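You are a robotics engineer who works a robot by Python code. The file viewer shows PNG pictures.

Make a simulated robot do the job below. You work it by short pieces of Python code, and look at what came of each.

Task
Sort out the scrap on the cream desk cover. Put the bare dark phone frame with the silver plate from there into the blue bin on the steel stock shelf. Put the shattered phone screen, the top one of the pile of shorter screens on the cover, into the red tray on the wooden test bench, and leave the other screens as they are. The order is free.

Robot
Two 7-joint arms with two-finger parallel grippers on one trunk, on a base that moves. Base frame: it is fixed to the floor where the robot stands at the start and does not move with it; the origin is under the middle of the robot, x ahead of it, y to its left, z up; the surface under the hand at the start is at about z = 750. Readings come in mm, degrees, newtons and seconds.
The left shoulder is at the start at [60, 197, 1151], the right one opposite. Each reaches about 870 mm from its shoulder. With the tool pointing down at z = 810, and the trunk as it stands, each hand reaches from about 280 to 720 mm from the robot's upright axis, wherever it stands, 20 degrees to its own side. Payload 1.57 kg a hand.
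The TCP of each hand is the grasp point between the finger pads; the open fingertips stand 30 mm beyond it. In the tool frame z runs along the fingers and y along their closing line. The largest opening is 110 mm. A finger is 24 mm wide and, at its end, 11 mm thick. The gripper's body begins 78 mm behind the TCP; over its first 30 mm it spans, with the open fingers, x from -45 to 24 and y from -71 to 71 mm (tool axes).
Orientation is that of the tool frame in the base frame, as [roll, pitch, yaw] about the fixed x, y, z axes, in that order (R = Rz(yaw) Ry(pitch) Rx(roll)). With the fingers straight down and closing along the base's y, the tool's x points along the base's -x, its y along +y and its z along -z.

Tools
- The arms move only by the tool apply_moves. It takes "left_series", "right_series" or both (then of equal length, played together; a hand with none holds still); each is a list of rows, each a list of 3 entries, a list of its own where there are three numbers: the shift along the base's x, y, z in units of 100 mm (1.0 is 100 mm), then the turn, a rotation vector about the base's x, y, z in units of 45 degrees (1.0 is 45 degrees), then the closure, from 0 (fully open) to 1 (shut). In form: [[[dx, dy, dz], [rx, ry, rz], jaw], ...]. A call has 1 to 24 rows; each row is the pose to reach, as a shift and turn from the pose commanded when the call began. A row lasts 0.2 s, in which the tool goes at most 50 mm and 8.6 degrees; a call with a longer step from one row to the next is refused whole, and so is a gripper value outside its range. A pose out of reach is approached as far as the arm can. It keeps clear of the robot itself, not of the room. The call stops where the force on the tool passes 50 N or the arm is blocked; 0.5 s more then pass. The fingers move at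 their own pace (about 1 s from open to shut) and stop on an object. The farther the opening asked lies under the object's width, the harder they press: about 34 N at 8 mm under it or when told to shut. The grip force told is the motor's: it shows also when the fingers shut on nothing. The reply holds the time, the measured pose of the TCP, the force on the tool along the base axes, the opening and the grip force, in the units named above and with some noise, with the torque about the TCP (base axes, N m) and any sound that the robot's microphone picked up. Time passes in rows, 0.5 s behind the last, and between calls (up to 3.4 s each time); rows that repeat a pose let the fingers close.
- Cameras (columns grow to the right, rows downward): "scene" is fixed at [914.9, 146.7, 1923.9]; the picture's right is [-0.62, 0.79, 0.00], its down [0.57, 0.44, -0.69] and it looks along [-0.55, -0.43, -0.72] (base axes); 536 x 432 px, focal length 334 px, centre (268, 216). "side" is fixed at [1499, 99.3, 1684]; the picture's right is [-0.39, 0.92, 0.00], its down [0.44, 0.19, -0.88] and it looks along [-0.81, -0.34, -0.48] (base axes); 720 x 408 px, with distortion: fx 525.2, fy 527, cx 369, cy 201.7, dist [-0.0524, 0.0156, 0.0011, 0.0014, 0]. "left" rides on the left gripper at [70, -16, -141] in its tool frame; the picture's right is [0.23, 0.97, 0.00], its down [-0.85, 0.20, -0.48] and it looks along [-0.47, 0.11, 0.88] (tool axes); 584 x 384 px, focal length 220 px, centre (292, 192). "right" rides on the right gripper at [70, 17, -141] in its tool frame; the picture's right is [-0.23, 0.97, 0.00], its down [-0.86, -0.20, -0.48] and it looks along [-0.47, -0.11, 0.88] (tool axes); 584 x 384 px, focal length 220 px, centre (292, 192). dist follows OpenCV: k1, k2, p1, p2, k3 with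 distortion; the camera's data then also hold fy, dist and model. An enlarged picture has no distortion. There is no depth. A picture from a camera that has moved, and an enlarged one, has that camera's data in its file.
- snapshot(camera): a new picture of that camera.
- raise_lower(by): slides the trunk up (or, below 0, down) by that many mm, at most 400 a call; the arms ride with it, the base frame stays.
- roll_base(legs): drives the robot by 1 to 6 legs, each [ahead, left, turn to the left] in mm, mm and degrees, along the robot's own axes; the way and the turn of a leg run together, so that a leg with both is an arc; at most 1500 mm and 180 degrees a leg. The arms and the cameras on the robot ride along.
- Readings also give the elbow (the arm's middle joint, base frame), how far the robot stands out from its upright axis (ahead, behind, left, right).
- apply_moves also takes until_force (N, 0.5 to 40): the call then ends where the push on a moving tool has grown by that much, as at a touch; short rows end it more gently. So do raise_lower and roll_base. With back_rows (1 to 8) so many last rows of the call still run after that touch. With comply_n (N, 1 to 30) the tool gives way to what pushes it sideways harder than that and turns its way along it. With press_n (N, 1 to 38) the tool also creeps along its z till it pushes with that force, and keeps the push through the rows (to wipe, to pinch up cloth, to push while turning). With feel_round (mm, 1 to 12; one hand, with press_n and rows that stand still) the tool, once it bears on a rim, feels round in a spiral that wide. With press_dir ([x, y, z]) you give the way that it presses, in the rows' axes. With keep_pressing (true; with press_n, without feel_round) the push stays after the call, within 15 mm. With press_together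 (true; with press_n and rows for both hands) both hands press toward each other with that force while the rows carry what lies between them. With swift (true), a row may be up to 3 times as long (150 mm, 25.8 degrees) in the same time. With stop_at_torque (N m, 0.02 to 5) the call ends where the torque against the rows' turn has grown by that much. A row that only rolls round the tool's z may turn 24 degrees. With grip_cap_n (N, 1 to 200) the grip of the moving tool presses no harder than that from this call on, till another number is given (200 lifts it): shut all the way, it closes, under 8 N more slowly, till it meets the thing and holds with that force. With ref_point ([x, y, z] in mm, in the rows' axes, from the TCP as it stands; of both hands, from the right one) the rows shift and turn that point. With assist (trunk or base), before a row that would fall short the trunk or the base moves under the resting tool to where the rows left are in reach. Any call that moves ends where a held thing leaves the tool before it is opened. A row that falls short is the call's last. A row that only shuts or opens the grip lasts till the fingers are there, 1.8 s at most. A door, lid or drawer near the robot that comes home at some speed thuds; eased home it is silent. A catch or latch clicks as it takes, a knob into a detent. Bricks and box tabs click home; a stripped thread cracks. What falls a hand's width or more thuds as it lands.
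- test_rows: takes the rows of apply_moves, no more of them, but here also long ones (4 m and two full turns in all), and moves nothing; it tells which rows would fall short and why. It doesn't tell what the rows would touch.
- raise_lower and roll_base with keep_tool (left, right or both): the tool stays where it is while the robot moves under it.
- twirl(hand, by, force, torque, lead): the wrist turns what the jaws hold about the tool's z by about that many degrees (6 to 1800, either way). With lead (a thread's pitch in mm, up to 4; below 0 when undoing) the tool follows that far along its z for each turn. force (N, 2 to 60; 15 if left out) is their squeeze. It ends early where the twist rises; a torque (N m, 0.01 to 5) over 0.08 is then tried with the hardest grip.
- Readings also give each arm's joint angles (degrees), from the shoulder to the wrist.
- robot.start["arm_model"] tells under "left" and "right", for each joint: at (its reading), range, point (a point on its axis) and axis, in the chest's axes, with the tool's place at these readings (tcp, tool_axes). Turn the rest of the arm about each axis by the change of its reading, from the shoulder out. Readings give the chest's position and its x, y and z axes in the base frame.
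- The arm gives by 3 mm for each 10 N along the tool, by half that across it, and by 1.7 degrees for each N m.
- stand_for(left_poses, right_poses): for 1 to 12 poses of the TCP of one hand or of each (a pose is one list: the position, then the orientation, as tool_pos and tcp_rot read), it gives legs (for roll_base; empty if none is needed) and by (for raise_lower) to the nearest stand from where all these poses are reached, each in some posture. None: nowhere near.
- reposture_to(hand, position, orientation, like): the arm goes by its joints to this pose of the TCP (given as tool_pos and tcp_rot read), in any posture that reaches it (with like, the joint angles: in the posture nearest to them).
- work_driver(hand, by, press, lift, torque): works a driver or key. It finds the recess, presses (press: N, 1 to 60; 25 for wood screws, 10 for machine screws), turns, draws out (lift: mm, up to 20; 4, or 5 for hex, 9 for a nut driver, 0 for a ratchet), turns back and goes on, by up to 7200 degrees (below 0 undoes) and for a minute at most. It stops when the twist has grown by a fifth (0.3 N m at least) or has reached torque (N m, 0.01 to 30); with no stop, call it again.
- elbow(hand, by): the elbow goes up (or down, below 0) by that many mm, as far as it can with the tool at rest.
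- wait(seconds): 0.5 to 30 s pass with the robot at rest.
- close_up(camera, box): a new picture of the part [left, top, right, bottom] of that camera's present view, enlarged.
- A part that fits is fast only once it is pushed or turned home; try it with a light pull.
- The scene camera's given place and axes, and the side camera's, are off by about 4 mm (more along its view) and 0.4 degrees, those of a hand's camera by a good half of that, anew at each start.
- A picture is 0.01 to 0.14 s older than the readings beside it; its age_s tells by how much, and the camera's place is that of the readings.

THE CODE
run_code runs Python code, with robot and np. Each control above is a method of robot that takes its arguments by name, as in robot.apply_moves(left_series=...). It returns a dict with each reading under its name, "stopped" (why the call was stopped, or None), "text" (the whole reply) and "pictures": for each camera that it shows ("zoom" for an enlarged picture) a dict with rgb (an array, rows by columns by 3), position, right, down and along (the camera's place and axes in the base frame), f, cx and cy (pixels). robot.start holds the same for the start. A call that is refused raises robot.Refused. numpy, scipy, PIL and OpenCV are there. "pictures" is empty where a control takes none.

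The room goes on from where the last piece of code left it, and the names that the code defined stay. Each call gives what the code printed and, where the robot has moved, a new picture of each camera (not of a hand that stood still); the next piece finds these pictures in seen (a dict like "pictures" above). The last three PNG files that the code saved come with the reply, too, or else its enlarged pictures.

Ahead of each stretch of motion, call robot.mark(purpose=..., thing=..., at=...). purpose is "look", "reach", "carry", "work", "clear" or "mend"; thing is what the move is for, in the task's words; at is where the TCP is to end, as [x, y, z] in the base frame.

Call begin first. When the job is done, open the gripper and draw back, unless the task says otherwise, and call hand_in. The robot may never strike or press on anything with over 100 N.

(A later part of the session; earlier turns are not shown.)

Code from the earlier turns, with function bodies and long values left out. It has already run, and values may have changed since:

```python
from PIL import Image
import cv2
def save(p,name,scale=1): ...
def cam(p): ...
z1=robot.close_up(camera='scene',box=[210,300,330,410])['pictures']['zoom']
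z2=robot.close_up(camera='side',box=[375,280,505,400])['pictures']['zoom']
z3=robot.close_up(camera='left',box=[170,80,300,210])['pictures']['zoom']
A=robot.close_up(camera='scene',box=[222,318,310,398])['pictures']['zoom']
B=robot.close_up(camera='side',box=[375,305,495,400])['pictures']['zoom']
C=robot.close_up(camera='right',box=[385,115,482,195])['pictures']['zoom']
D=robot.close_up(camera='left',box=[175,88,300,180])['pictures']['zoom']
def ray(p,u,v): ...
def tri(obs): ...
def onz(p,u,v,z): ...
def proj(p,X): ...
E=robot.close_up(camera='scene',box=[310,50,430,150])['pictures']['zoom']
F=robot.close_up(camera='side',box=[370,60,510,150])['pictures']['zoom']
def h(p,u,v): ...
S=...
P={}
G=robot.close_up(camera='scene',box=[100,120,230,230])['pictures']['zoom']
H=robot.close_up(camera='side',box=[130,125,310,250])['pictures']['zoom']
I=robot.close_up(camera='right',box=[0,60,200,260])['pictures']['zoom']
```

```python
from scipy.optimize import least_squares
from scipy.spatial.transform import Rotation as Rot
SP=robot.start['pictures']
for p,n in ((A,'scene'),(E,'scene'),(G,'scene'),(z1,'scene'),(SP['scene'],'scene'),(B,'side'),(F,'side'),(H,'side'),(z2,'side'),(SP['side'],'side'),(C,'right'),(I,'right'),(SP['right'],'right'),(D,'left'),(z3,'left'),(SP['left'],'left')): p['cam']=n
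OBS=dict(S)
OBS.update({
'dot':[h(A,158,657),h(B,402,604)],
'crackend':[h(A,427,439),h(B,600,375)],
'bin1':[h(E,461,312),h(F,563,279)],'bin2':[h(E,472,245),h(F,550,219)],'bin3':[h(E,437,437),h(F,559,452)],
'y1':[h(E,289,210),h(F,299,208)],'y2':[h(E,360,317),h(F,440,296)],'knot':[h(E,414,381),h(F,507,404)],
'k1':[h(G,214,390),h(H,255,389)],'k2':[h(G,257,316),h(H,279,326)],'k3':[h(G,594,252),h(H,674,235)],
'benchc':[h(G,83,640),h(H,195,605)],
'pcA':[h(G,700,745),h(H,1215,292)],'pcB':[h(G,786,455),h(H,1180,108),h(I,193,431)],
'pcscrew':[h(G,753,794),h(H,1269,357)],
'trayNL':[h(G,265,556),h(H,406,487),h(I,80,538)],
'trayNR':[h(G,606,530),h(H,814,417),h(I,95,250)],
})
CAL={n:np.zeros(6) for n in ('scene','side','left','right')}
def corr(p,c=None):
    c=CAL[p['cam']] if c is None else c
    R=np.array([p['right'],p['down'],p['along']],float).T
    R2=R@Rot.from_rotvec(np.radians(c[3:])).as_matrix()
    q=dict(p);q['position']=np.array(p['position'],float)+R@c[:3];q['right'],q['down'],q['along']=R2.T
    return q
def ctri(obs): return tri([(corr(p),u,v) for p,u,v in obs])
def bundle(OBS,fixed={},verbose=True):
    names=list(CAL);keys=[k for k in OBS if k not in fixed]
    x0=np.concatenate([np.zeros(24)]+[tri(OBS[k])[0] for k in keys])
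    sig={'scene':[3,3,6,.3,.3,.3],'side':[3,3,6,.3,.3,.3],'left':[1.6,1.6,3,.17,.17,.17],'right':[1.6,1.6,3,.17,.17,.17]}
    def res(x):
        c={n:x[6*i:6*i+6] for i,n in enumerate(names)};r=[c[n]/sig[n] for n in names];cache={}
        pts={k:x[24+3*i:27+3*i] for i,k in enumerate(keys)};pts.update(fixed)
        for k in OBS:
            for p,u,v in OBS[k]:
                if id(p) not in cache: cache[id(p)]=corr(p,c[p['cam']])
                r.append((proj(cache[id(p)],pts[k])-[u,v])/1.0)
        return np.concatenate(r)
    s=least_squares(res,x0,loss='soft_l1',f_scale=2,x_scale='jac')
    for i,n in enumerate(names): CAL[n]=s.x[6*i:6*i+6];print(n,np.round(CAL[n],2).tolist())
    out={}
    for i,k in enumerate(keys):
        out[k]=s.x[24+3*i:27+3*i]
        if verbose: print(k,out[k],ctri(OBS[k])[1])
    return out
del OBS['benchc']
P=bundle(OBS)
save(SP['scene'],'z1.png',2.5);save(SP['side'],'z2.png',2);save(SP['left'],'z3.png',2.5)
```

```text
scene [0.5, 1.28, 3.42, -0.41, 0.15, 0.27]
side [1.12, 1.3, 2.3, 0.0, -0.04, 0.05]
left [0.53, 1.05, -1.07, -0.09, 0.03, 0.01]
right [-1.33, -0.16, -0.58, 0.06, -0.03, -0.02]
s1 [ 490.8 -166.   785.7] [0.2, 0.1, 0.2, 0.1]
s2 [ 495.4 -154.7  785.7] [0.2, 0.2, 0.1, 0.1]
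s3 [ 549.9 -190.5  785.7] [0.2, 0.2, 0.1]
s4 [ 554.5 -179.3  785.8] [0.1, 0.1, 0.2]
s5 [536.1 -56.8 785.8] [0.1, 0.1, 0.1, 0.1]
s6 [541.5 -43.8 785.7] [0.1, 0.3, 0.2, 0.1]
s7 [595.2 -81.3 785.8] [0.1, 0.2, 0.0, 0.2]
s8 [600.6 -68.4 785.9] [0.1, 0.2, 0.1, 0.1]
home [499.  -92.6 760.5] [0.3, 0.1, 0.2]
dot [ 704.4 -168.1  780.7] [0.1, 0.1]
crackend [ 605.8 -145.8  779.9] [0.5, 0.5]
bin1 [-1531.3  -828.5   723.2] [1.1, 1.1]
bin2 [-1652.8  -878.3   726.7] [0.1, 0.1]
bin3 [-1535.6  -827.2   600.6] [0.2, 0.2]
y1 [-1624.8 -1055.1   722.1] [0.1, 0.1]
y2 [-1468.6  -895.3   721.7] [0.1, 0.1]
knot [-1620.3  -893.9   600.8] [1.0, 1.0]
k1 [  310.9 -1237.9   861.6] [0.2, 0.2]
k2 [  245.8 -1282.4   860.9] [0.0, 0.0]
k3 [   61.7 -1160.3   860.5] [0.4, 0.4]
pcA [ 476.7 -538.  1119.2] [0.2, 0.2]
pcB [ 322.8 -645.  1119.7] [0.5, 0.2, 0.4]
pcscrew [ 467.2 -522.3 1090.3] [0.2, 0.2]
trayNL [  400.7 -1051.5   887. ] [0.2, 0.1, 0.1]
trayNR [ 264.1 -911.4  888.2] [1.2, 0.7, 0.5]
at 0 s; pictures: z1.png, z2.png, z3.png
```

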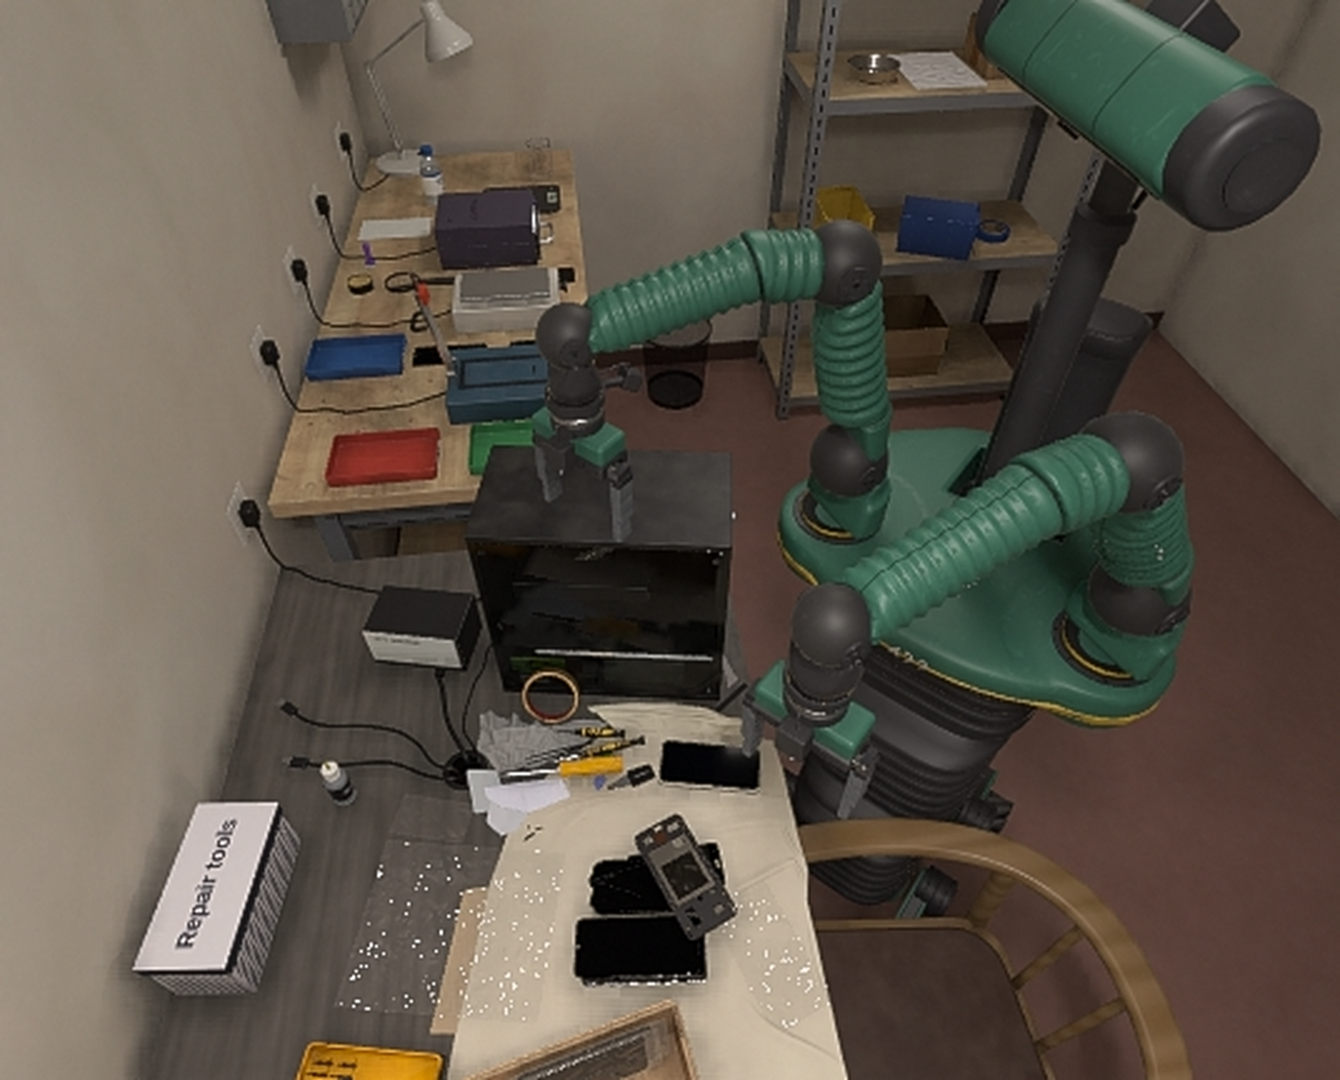

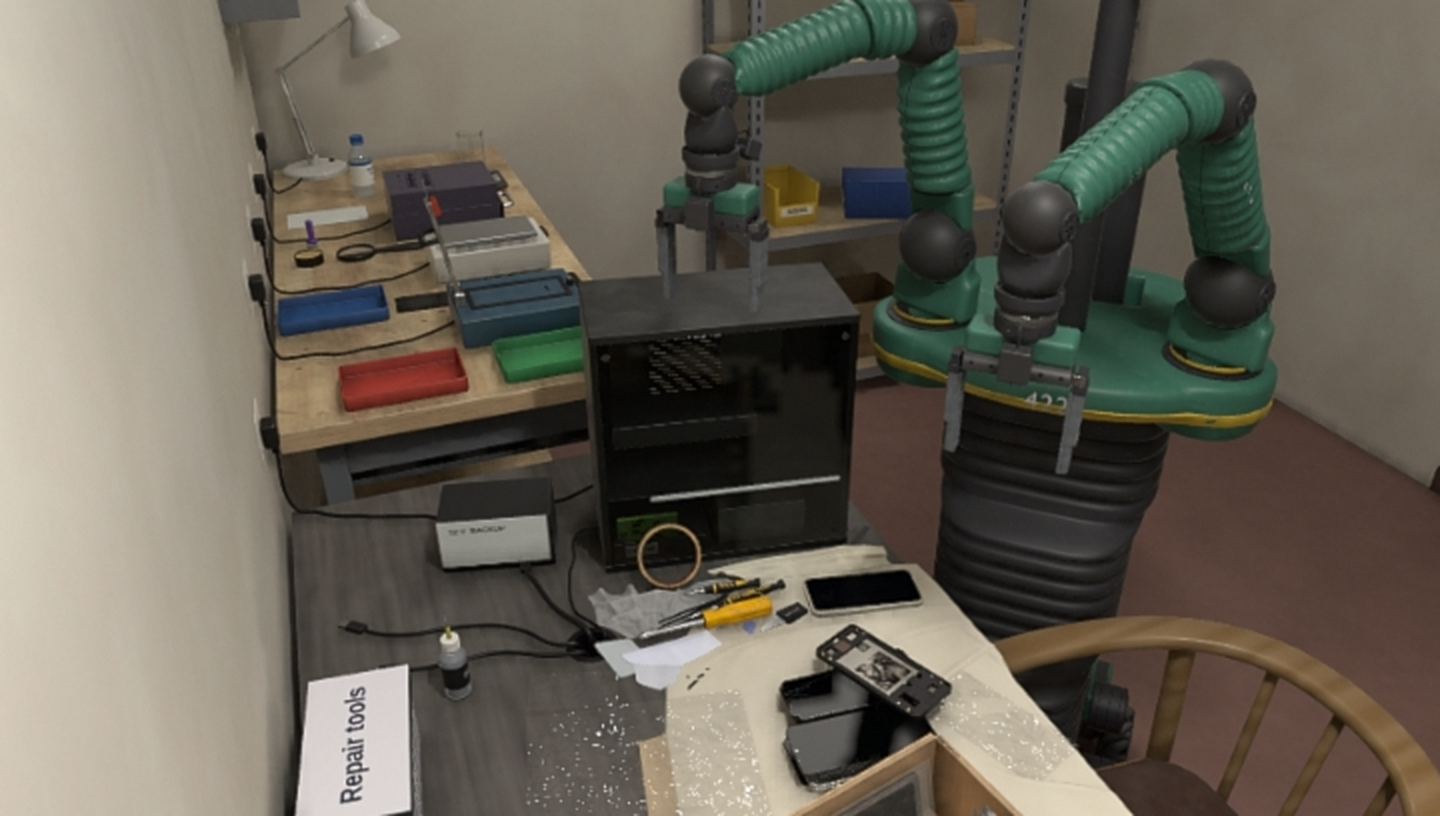

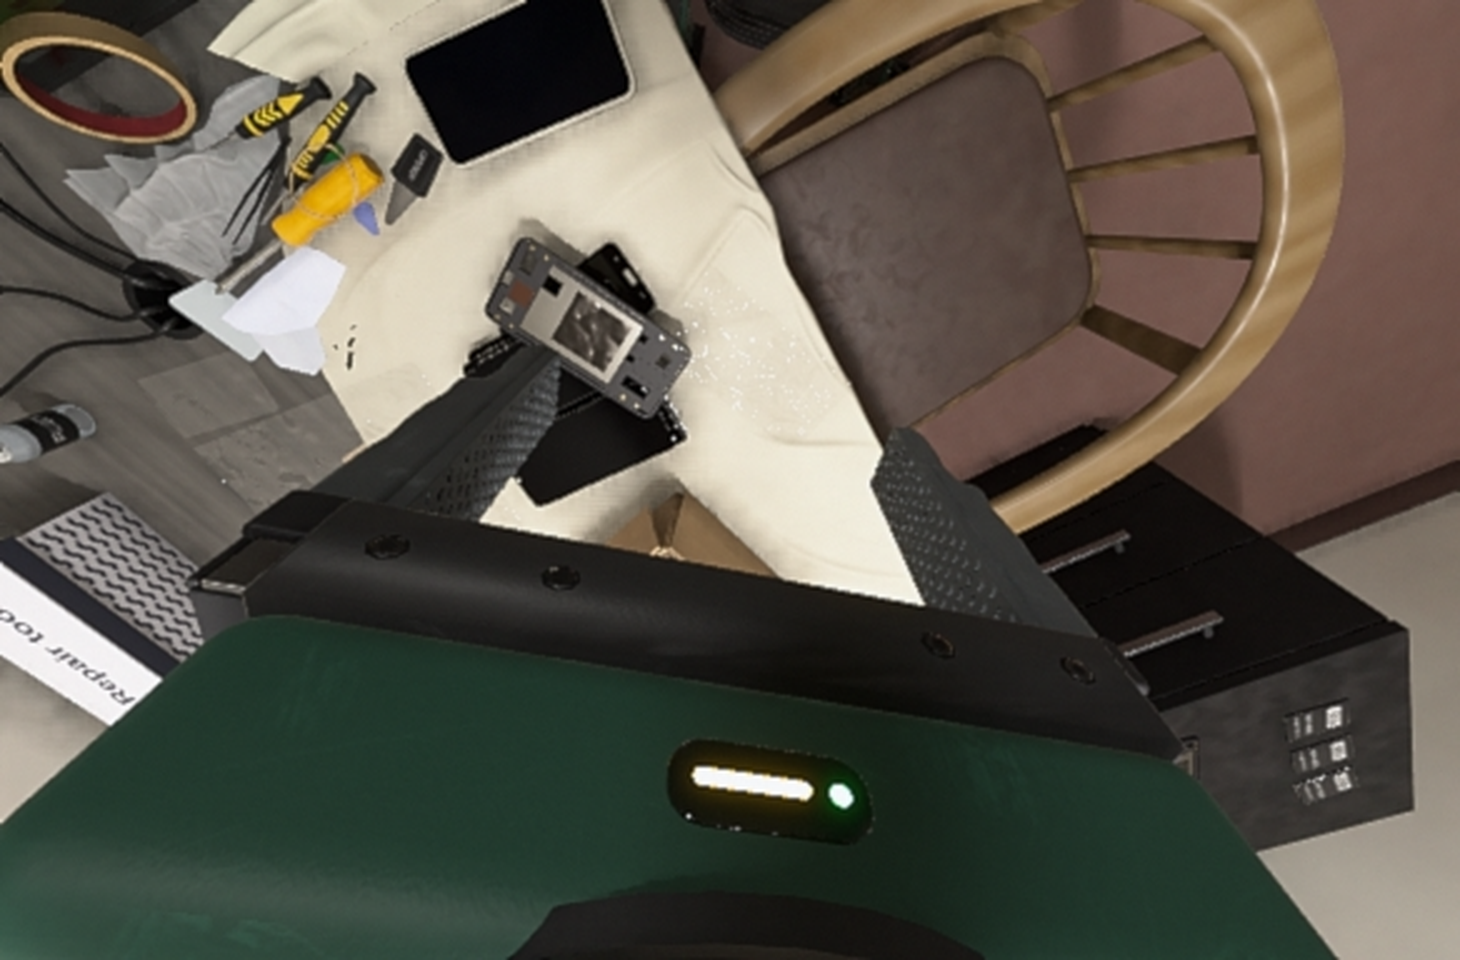

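```python
def ortho(p,z,x0,x1,y0,y1,s=4,gamma=1.0,grid=20,ang=0,org=(0,0)):
    # picture: columns = +y, rows = +x (frame turned by ang about org)
    q=corr(p)
    xs=np.arange(x0,x1,1/s);ys=np.arange(y0,y1,1/s)
    X,Y=np.meshgrid(xs,ys,indexing='ij')
    c,sn=np.cos(np.radians(ang)),np.sin(np.radians(ang))
    W=np.stack([org[0]+c*X-sn*Y,org[1]+sn*X+c*Y,np.full_like(X,z)],-1).reshape(-1,3)
    uv=proj(q,W).reshape(len(xs),len(ys),2).astype('float32')-0.5
    im=cv2.remap(np.asarray(p['rgb']).astype('uint8'),uv[...,0],uv[...,1],cv2.INTER_CUBIC)
    im=(255*(im/255.)**gamma).astype('uint8').copy()
    if grid:
        ov=im.copy()
        for x in np.arange(np.ceil(x0/grid)*grid,x1,grid):
            r=int(round((x-x0)*s));cv2.line(ov,(0,r),(im.shape[1],r),(0,255,255),1)
        for y in np.arange(np.ceil(y0/grid)*grid,y1,grid):
            r=int(round((y-y0)*s));cv2.line(ov,(r,0),(r,im.shape[0]),(0,255,255),1)
        im=cv2.addWeighted(ov,.25,im,.75,0)
        for x in np.arange(np.ceil(x0/grid)*grid,x1,grid):
            cv2.putText(im,str(int(x)),(2,int((x-x0)*s)-2),0,.45,(255,0,0),1)
        for y in np.arange(np.ceil(y0/grid)*grid,y1,grid):
            cv2.putText(im,str(int(y)),(int((y-y0)*s)+2,12),0,.45,(255,0,0),1)
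    return im
Image.fromarray(ortho(A,780,460,730,-230,0,gamma=.55)).save('z1.png')
Image.fromarray(ortho(D,780,460,730,-230,0,gamma=.55)).save('z2.png')
Image.fromarray(ortho(B,780,460,730,-230,0,gamma=.55)).save('z3.png')
sc=corr(SP['scene']);sd=corr(SP['side']);lf=corr(SP['left'])
def s_(u,v,z): return onz(sc,u/2.5,v/2.5,z)
print('bench',s_(272,503,861),s_(372,157,861),s_(571,150,861),s_(587,290,861))
print('pc',s_(468,537,1120),s_(492,448,1120),s_(731,454,1120),s_(731,546,1120))
print('desk edge',s_(735,610,750),s_(780,750,750),s_(812,925,750),s_(846,1078,750), onz(sd,858/2,508/2,750))
print('shelf feet',s_(783,418,0),s_(760,362,0),'bin waste',s_(675,392,0),'room corner',s_(1155,328,0),s_(1338,510,0),s_(600,368,0))
print('shelf board', onz(corr(E),999/2,440/2,601),onz(corr(E),390/2,482/2,601),onz(corr(E),852/2,258/2,601),onz(corr(E),8/2,305/2,601),onz(corr(F),208/2,545/2,601))
print('bin top',[onz(corr(E),u/2,v/2,724) for u,v in ((461,312),(472,245),(727,272),(722,345))])
print('bin bot',[onz(corr(E),u/2,v/2,601) for u,v in ((437,437),(683,469))])
print('tray',[onz(corr(G),u/2,v/2,888) for u,v in ((260,559),(291,425),(620,399),(608,532))])
print('chair',[s_(u,v,700) for u,v in ((800,826),(900,818),(1000,838),(1100,900),(1160,985),(1190,1075))])
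print('chair L',[onz(lf,u/2.5,v/2.5,700) for u,v in ((716,92),(830,2),(1322,2),(1345,130),(1300,320),(1180,445),(1030,530))])
```

```text
bench [  492.1 -1100.9   861. ] [ -604.5 -2196.2   861. ] [-1019.3 -1744.3   861. ] [ -418.6 -1142.9   861. ]
pc [ 474.4 -533.7 1120. ] [ 327.9 -640.5 1120. ] [ 123.6 -353.8 1120. ] [ 274.8 -248.5 1120. ]
desk edge [ 103.8 -335.6  750. ] [ 290.2 -121.5  750. ] [485.2  53.9 750. ] [611.8 177.5 750. ] [ 180.5 -258.6  750. ]
shelf feet [-1263.8 -1017.5    -0. ] [-1509.  -1280.9     0. ] bin waste [-1146.8 -1428.1    -0. ] room corner [-2717.1  -113.8     0. ] [-1965.5   680.      0. ] [-1090.5 -1757.      0. ]
shelf board [-1849.5  -408.6   601. ] [-1432.5  -821.4   601. ] [-2133.1  -664.2   601. ] [-1517.6 -1291.5   601. ] [-1268.8  -981.5   601. ]
bin top [array([-1528.7,  -825.9,   724. ]), array([-1658.9,  -880.6,   724. ]), array([-1751.1,  -668.7,   724. ]), array([-1612. ,  -613.2,   724. ])]
bin bot [array([-1534.9,  -826.5,   601. ]), array([-1618.5,  -619.2,   601. ])]
tray [array([  404.8, -1050.2,   888. ]), array([  317.8, -1137.3,   888. ]), array([ 177. , -996.2,  888. ]), array([ 264.8, -907.3,  888. ])]
chair [array([353.7, -39.4, 700. ]), array([249.2,  74.9, 700. ]), array([185.8, 208.4, 700. ]), array([185.7, 357.5, 700. ]), array([248.5, 457.9, 700. ]), array([332.6, 517.8, 700. ])]
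chair L [array([352.4, -53.1, 700. ]), array([277.2,  19.5, 700. ]), array([191. , 386.4, 700. ]), array([257.6, 465.7, 700. ]), array([400.9, 540.4, 700. ]), array([546.1, 508.2, 700. ]), array([684.9, 402.3, 700. ])]
at 0 s; pictures: z1.png, z2.png, z3.png
```

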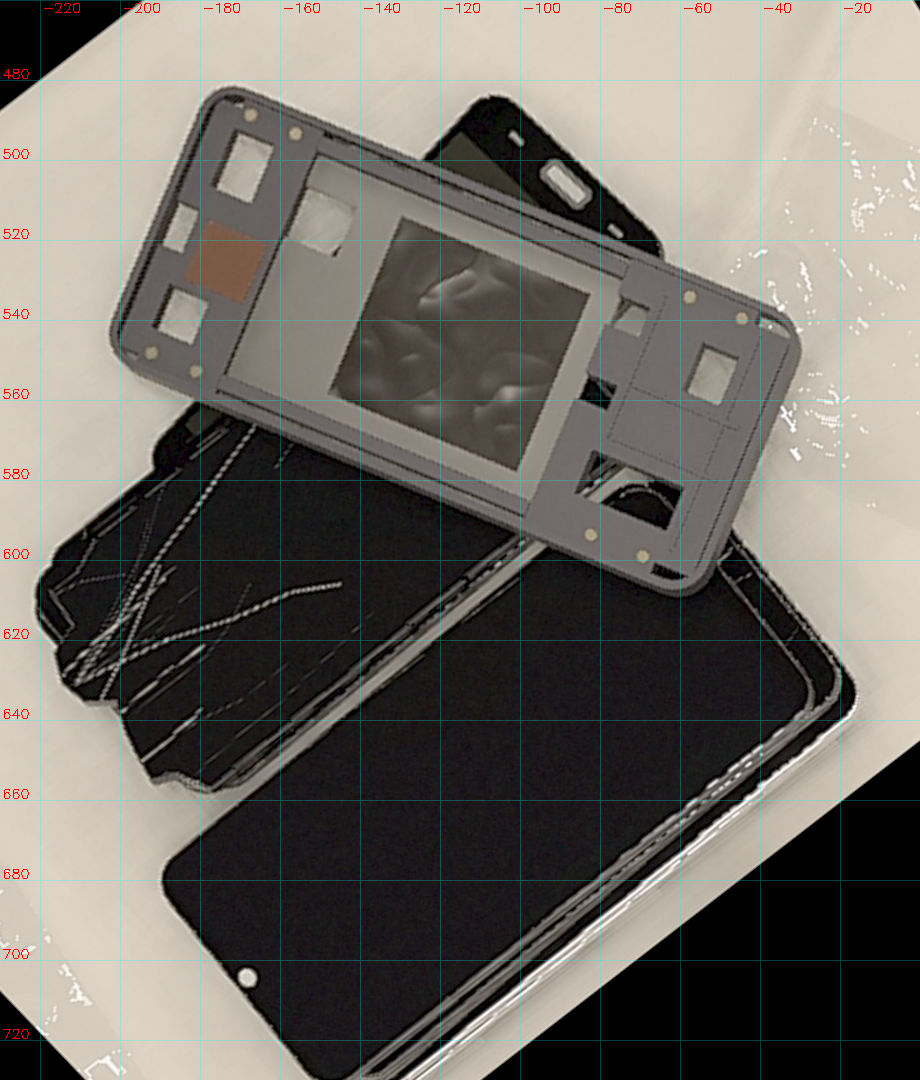

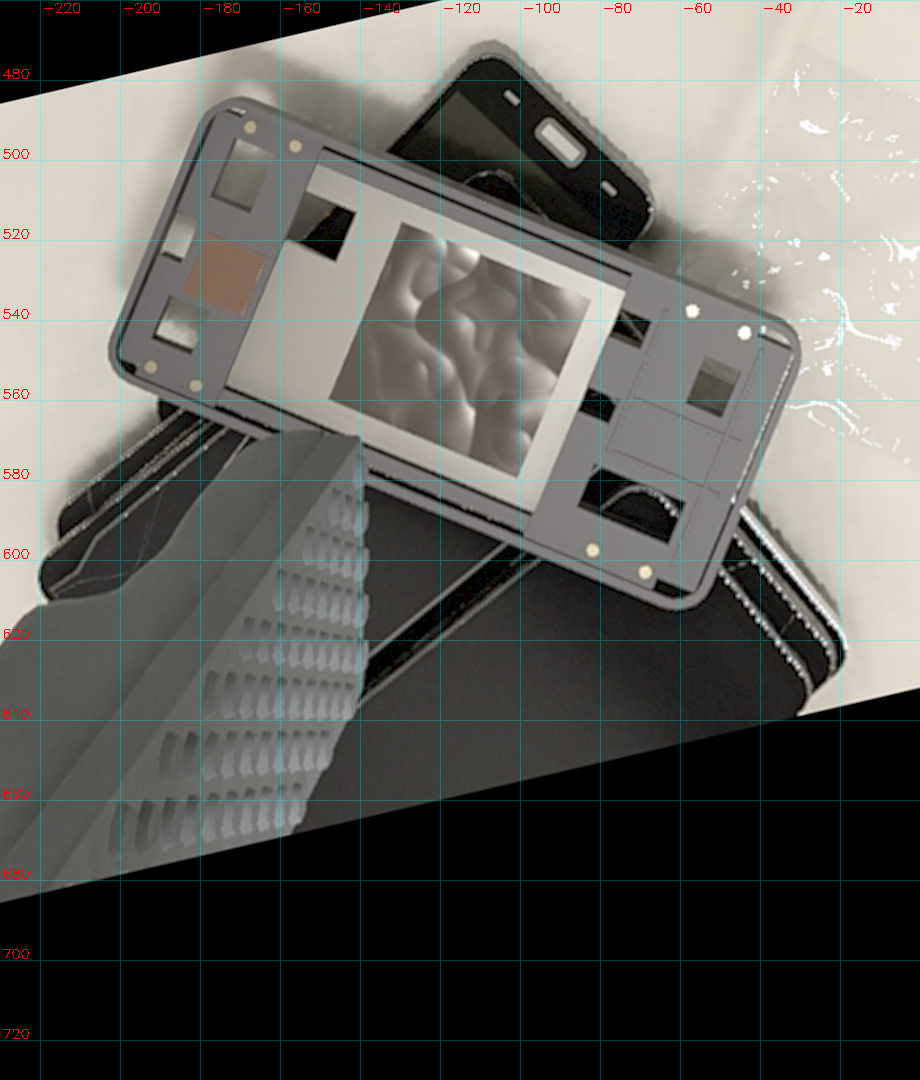

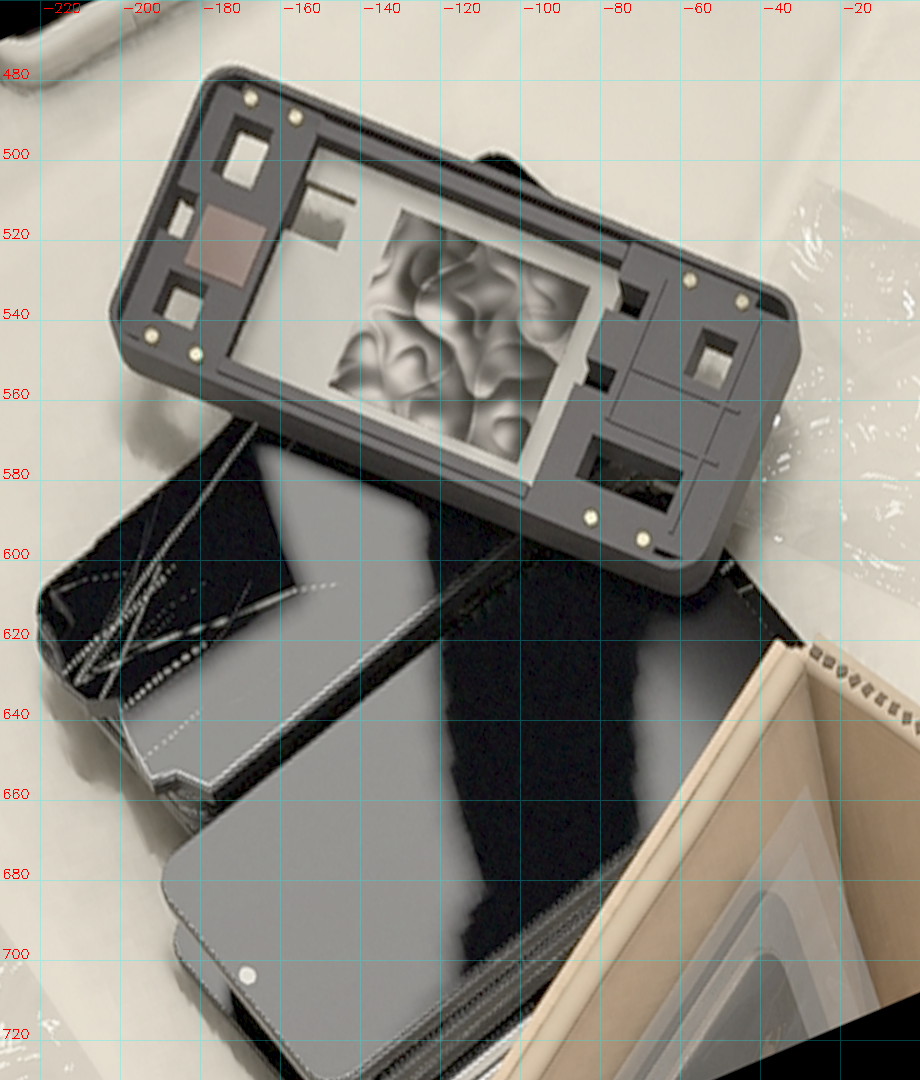

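```python
def zoom(c,box,name=None,s=2,gamma=1):
    p=robot.close_up(camera=c,box=[int(b) for b in box])['pictures']['zoom'];p['cam']=c
    if name:
        q=dict(p);q['rgb']=255*(np.asarray(p['rgb'])/255.)**gamma;save(q,name,s)
    return p
J=zoom('side',[455,150,575,245],'z1.png',gamma=.7)
K=zoom('scene',[280,255,370,335],'z2.png',gamma=.7)
L=zoom('scene',[295,0,455,180],'z3.png',gamma=.7)
ea=np.array([1,-1,0])/2**.5;eb=np.array([1,1,0])/2**.5
def ab(X): X=np.array(X,float);return np.array([X@ea,X@eb,X[2]])
def xy(a,b,z=0): return ea*a+eb*b+[0,0,z]
def onb(p,u,v,b):
    o,d=ray(p,u,v);return o+d*(b-o@eb)/(d@eb)
for uv in ((828,99),(828,115),(1030,92),(1030,107),(900,262),(900,275)): print(ab(onb(sc,uv[0]/2.5,uv[1]/2.5,-1596)))
```

```text
[ -185.8 -1596.   1099.8]
[ -191.5 -1596.   1058.6]
[ -760.4 -1596.   1092.5]
[ -773.3 -1596.   1052.9]
[ -488.6 -1596.    604.4]
[ -497.9 -1596.    558.9]
at 0 s; pictures: z1.png, z2.png, z3.png
```

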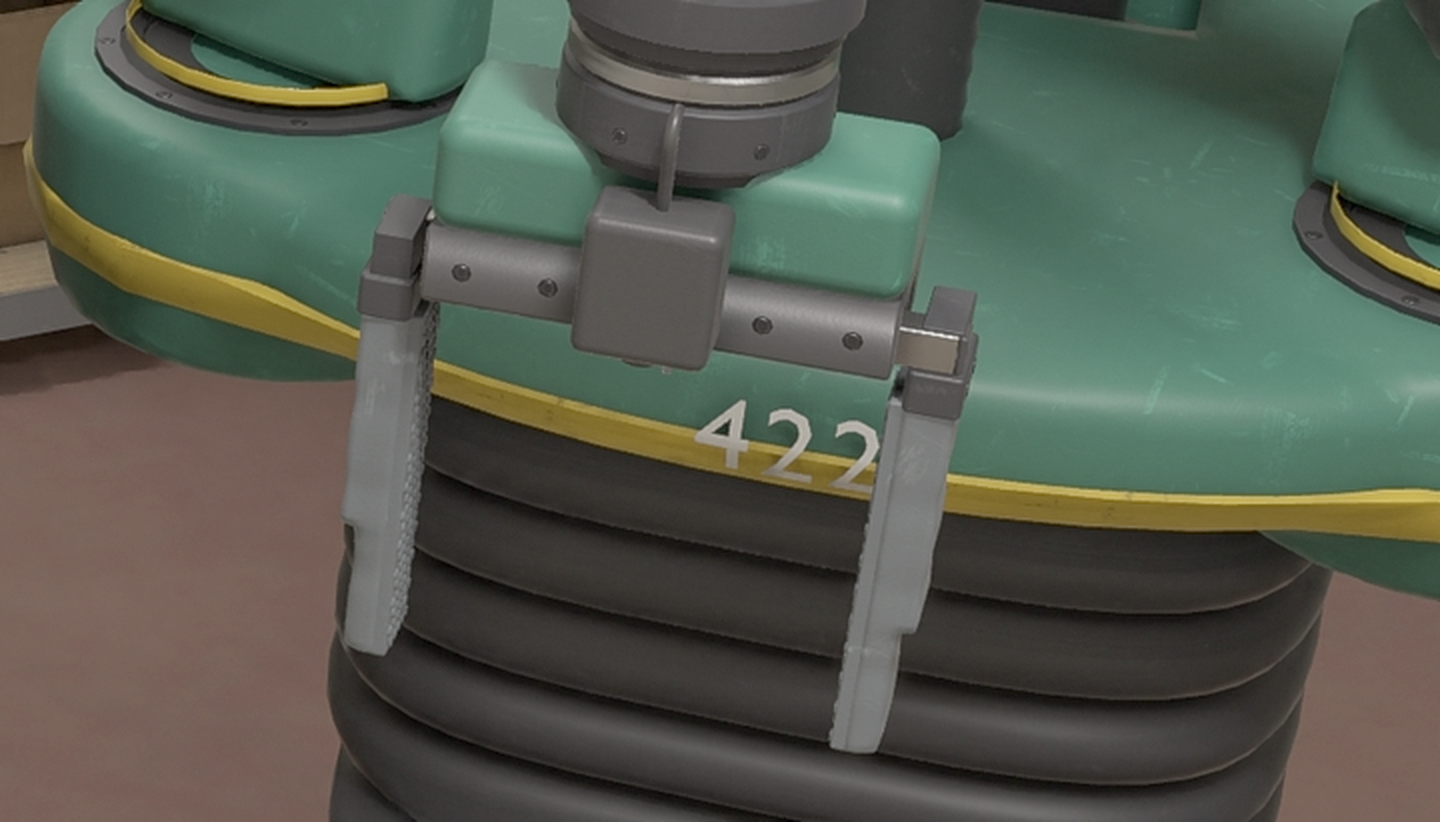

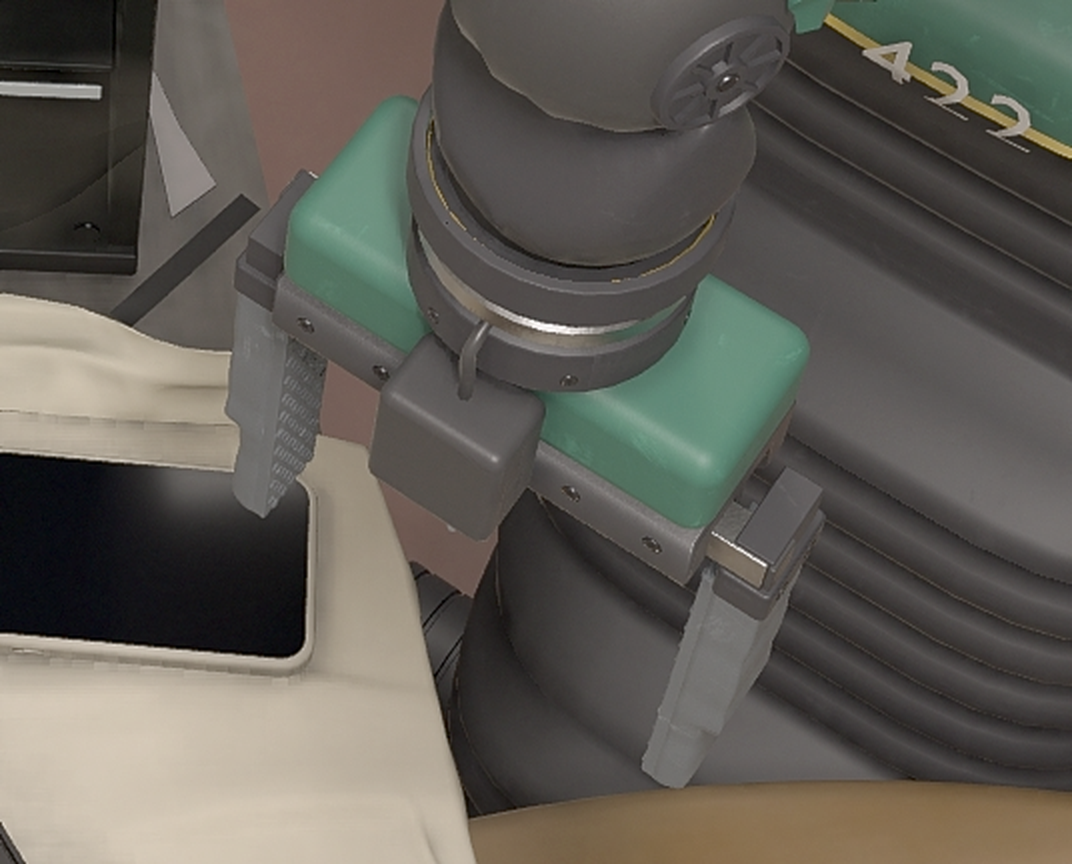

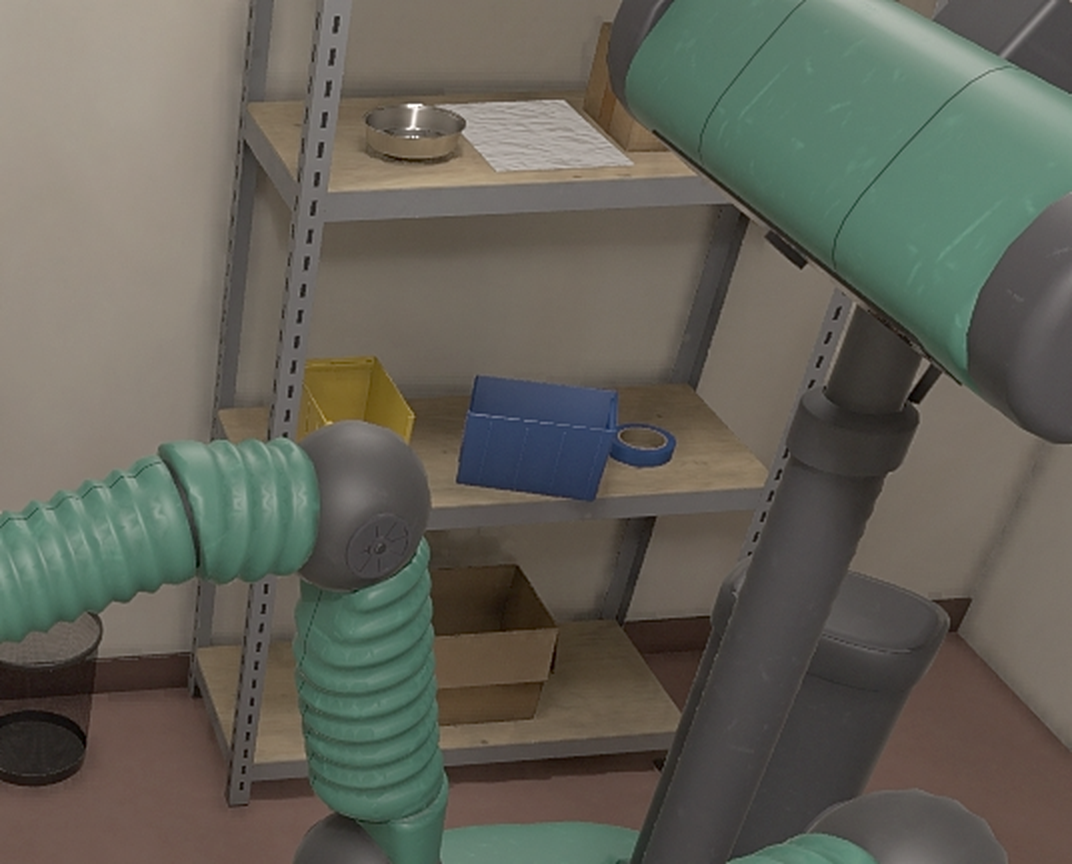

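```python
st=robot.start
def RM(rpy): return Rot.from_euler('xyz',rpy,degrees=True)
Rl=RM(st['left_tcp_rot']);pl=np.array(st['left_tool_pos'])
for n,o in {'g1':[h(J,461,272),h(K,306,324)],'g2':[h(J,547,288),h(K,381,372)],'g3':[h(J,762,325),h(K,571,493)],'g4':[h(J,852,341),h(K,652,545)],'tipR':[h(J,385,656),h(K,265,518)],'tipLi':[h(J,830,746),h(K,641,768)],'tipLo':[h(J,875,753),h(K,677,789)],'tipRo':[h(J,344,648),h(K,234,498)]}.items():
    X,r=ctri(o);print(n,X,r,Rl.inv().apply(X-pl))
# frame outline in its own axes
d=(P['s6']-P['s1']+P['s8']-P['s3'])/2;print(np.degrees(np.arctan2(d[1],d[0])))
fang=np.degrees(np.arctan2(d[1],d[0]))
fc=np.mean([P[k] for k in ('s1','s3','s6','s8')],0);print(fc)
im1=ortho(A,786,-60,60,-110,110,gamma=.55,grid=10,ang=fang-90,org=fc[:2]);im2=ortho(D,786,-60,60,-110,110,gamma=.55,grid=10,ang=fang-90,org=fc[:2])
Image.fromarray(np.vstack([im1,im2])).save('z1.png')
R0=RM([180,0,180])
def Rz(a): return Rot.from_euler('z',a,degrees=True)
CMD={'left':[pl.copy(),Rl],'right':[np.array(st['right_tool_pos']),RM(st['right_tcp_rot'])]}
def mkrows(hand,poses):
    p0,r0=CMD[hand]
    return [[((np.array(p)-p0)/100).tolist(),(np.degrees((r*r0.inv()).as_rotvec())/45).tolist(),float(j)] for p,r,j in poses]
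t=robot.test_rows(left_series=mkrows('left',[([fc[0],fc[1],880],Rz(fang)*R0,.1),([fc[0],fc[1],811],Rz(fang)*R0,.1)]))
print(t['text'])
```

```text
g1 [ 501.7  -60.  1190. ] [0.1, 0.1] [-19.7 -45.6 -87.9]
g2 [ 501.6  -39.3 1189.7] [0.1, 0.1] [-19.6 -24.9 -87.5]
g3 [ 501.8   11.3 1190. ] [0.1, 0.1] [-19.9  25.8 -87.6]
g4 [ 501.9   32.1 1190. ] [0.0, 0.0] [-20.1  46.6 -87.5]
tipR [ 490.6  -69.5 1072.7] [0.0, 0.0] [ -8.7 -55.4  29.4]
tipLi [ 490.7   42.1 1073.2] [0.0, 0.0] [-9.1 56.2 29.3]
tipLo [ 490.3   52.3 1073.7] [0.5, 0.5] [-8.7 66.4 28.8]
tipRo [ 490.6  -79.7 1072.4] [0.4, 0.4] [ -8.7 -65.6  29.6]
67.45116751894828
[ 545.7 -117.2  785.7]
every row is in reach
at 0 s; pictures: scene, side, z1.png
```

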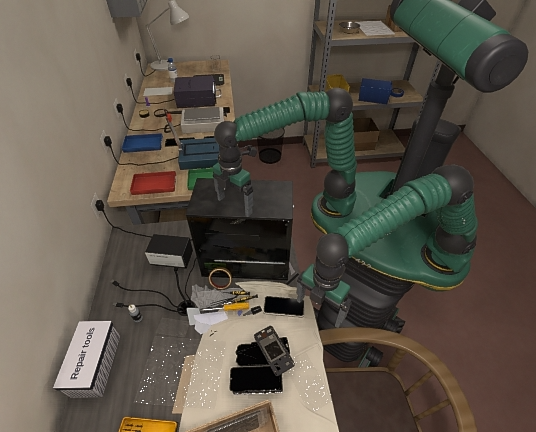

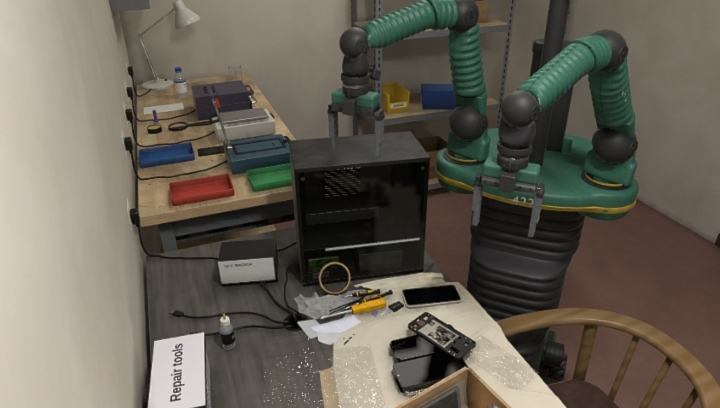

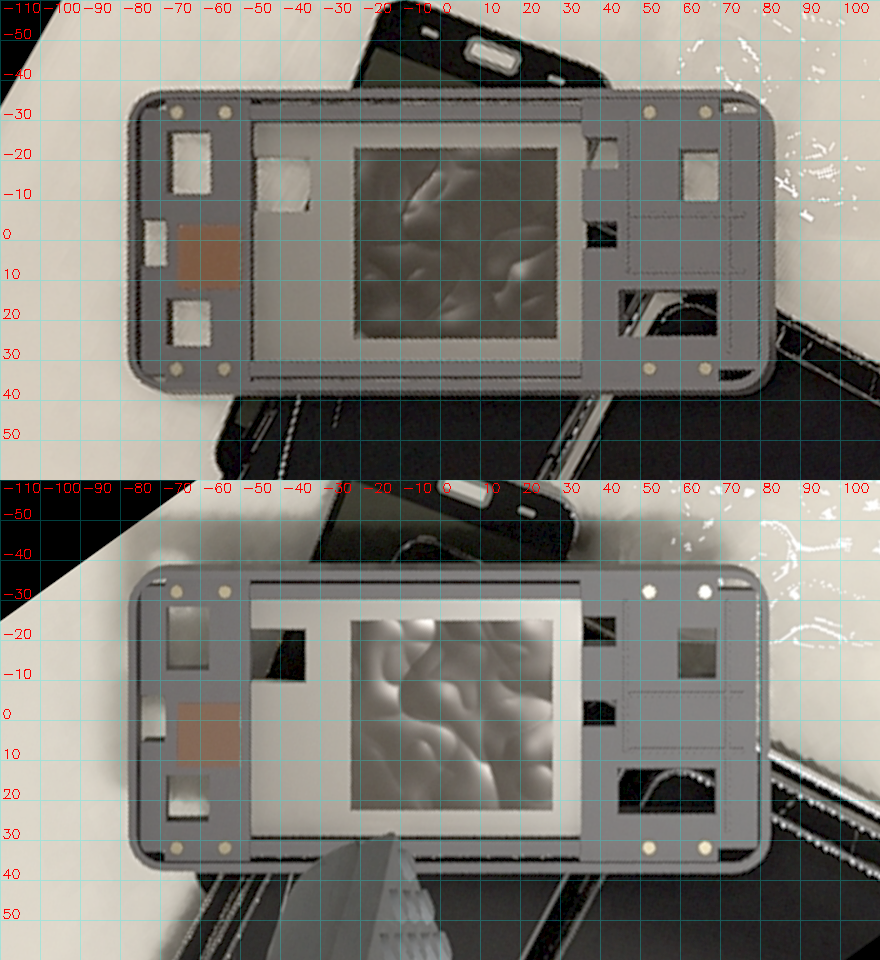

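```python
from scipy.spatial.transform import Slerp
from scipy.interpolate import CubicSpline, PchipInterpolator
print('box corner',ctri([h(B,1000,538),(z1,264,393)]))
def ease(n):
    t=np.arange(1,n+1)/n;return t*t*(3-2*t)
def path(hand,way,n,j0=None):
    # way: list of (s, pos, rot, jaw) with s in (0,1]; smooth through them from the commanded pose
    p0,r0=CMD[hand];j0=JAW[hand] if j0 is None else j0
    s=[0]+[w[0] for w in way];Pp=np.array([p0]+[w[1] for w in way],float)
    RV=np.array([np.zeros(3)]+[(w[2]*r0.inv()).as_rotvec() for w in way]);Jj=[j0]+[w[3] for w in way]
    e=ease(n)
    pp=PchipInterpolator(s,Pp)(e);rv=PchipInterpolator(s,RV)(e);jj=np.interp(e,s,Jj)
    return [(pp[i],Rot.from_rotvec(rv[i])*r0,jj[i]) for i in range(n)]
def steps(hand,poses):
    L=[tuple(CMD[hand])]+[(p,r) for p,r,j in poses]
    return max(np.linalg.norm(np.array(L[i+1][0])-L[i][0]) for i in range(len(poses))),max(np.degrees((L[i+1][1]*L[i][1].inv()).magnitude()) for i in range(len(poses)))
JAW={'left':0.,'right':0.}
def show(r,hands=('left','right')):
    print('t',r['time_s'],'stopped',r['stopped'],'base',r['robot x, y, heading'],'chest',r['chest position'])
    for hd in hands:
        print(hd,*[ (k,r[hd+'_'+k]) for k in ('tool_pos','tcp_rot','ft_force','wrist_torque','finger_gap','grip_force','joint angles','elbow') if hd+'_'+k in r])
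    for l in r['text'].splitlines():
        if not any(l.startswith(k) for k in ('time_s','left_','right_','chest','robot x','trunk travel')): print('  >',l)
def go(left=None,right=None,**kw):
    global last
    a={}
    if left: a['left_series']=mkrows('left',left)
    if right: a['right_series']=mkrows('right',right)
    r=robot.apply_moves(**a,**kw);last=r
    for hd,ps in (('left',left),('right',right)):
        if ps:
            if r['stopped'] is None: CMD[hd]=[np.array(ps[-1][0],float),ps[-1][1]]
            else: CMD[hd]=[np.array(r[hd+'_tool_pos']),RM(r[hd+'_tcp_rot'])]
            JAW[hd]=ps[-1][2]
    show(r);return r
def jaw(mm): return float(np.clip(1-mm/110,0,1))
fu=np.array([np.cos(np.radians(fang)),np.sin(np.radians(fang)),0])
FG=fc+2.3*fu;FG[2]=811.5;RF=Rz(fang)*R0
CMD['left'][1]=R0;CMD['right'][1]=R0
ps=path('left',[(.8,FG+[-3,3,88],Rz(fang-4)*R0,jaw(96)),(1,FG+[0,0,30],RF,jaw(94))],15)
print(steps('left',ps))
robot.mark(purpose='reach',thing='bare dark phone frame with the silver plate',at=FG.tolist())
r=go(left=ps)
A2=zoom('scene',[222,300,322,390],'z1.png',gamma=.7);B2=zoom('side',[375,285,505,385],'z2.png',gamma=.7)
```

```text
box corner (array([694. , -20.9, 855.4]), [1.1, 1.1])
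(np.float64(28.96380486080451), np.float64(8.556671682129908))
t 4.1 stopped None base [-3.9, 2.8, 0.1] chest [2.8, -3.4, 1149.5]
left ('tool_pos', [543.6, -111.7, 844.3]) ('tcp_rot', [-179.9, 0.0, -112.8]) ('ft_force', [0.5, -0.6, -0.2]) ('wrist_torque', [-0.01, -0.02, 0.03]) ('finger_gap', 93.8) ('grip_force', 0.0) ('joint angles', [-27.1, 67.3, 11.2, 58.7, -12.6, 54.9, 106.0]) ('elbow', [327.7, 53.2, 1238.5])
right ('tool_pos', [364.0, -417.9, 1171.1]) ('tcp_rot', [179.9, -0.1, -180.0]) ('ft_force', [0.3, -1.0, -0.1]) ('wrist_torque', [0.0, 0.0, -0.02]) ('finger_gap', 109.7) ('grip_force', 0.1) ('joint angles', [24.4, 5.5, -12.5, 98.5, 1.3, 76.2, -37.1]) ('elbow', [116.9, -230.8, 1457.6])
  > left joints allow a turn about the tool's z of: [300.0, 0.0]
  > stands out: [607.0, 324.0, 300.0, 489.0]
at 4 s; pictures: scene, left, side, z1.png, z2.png
```

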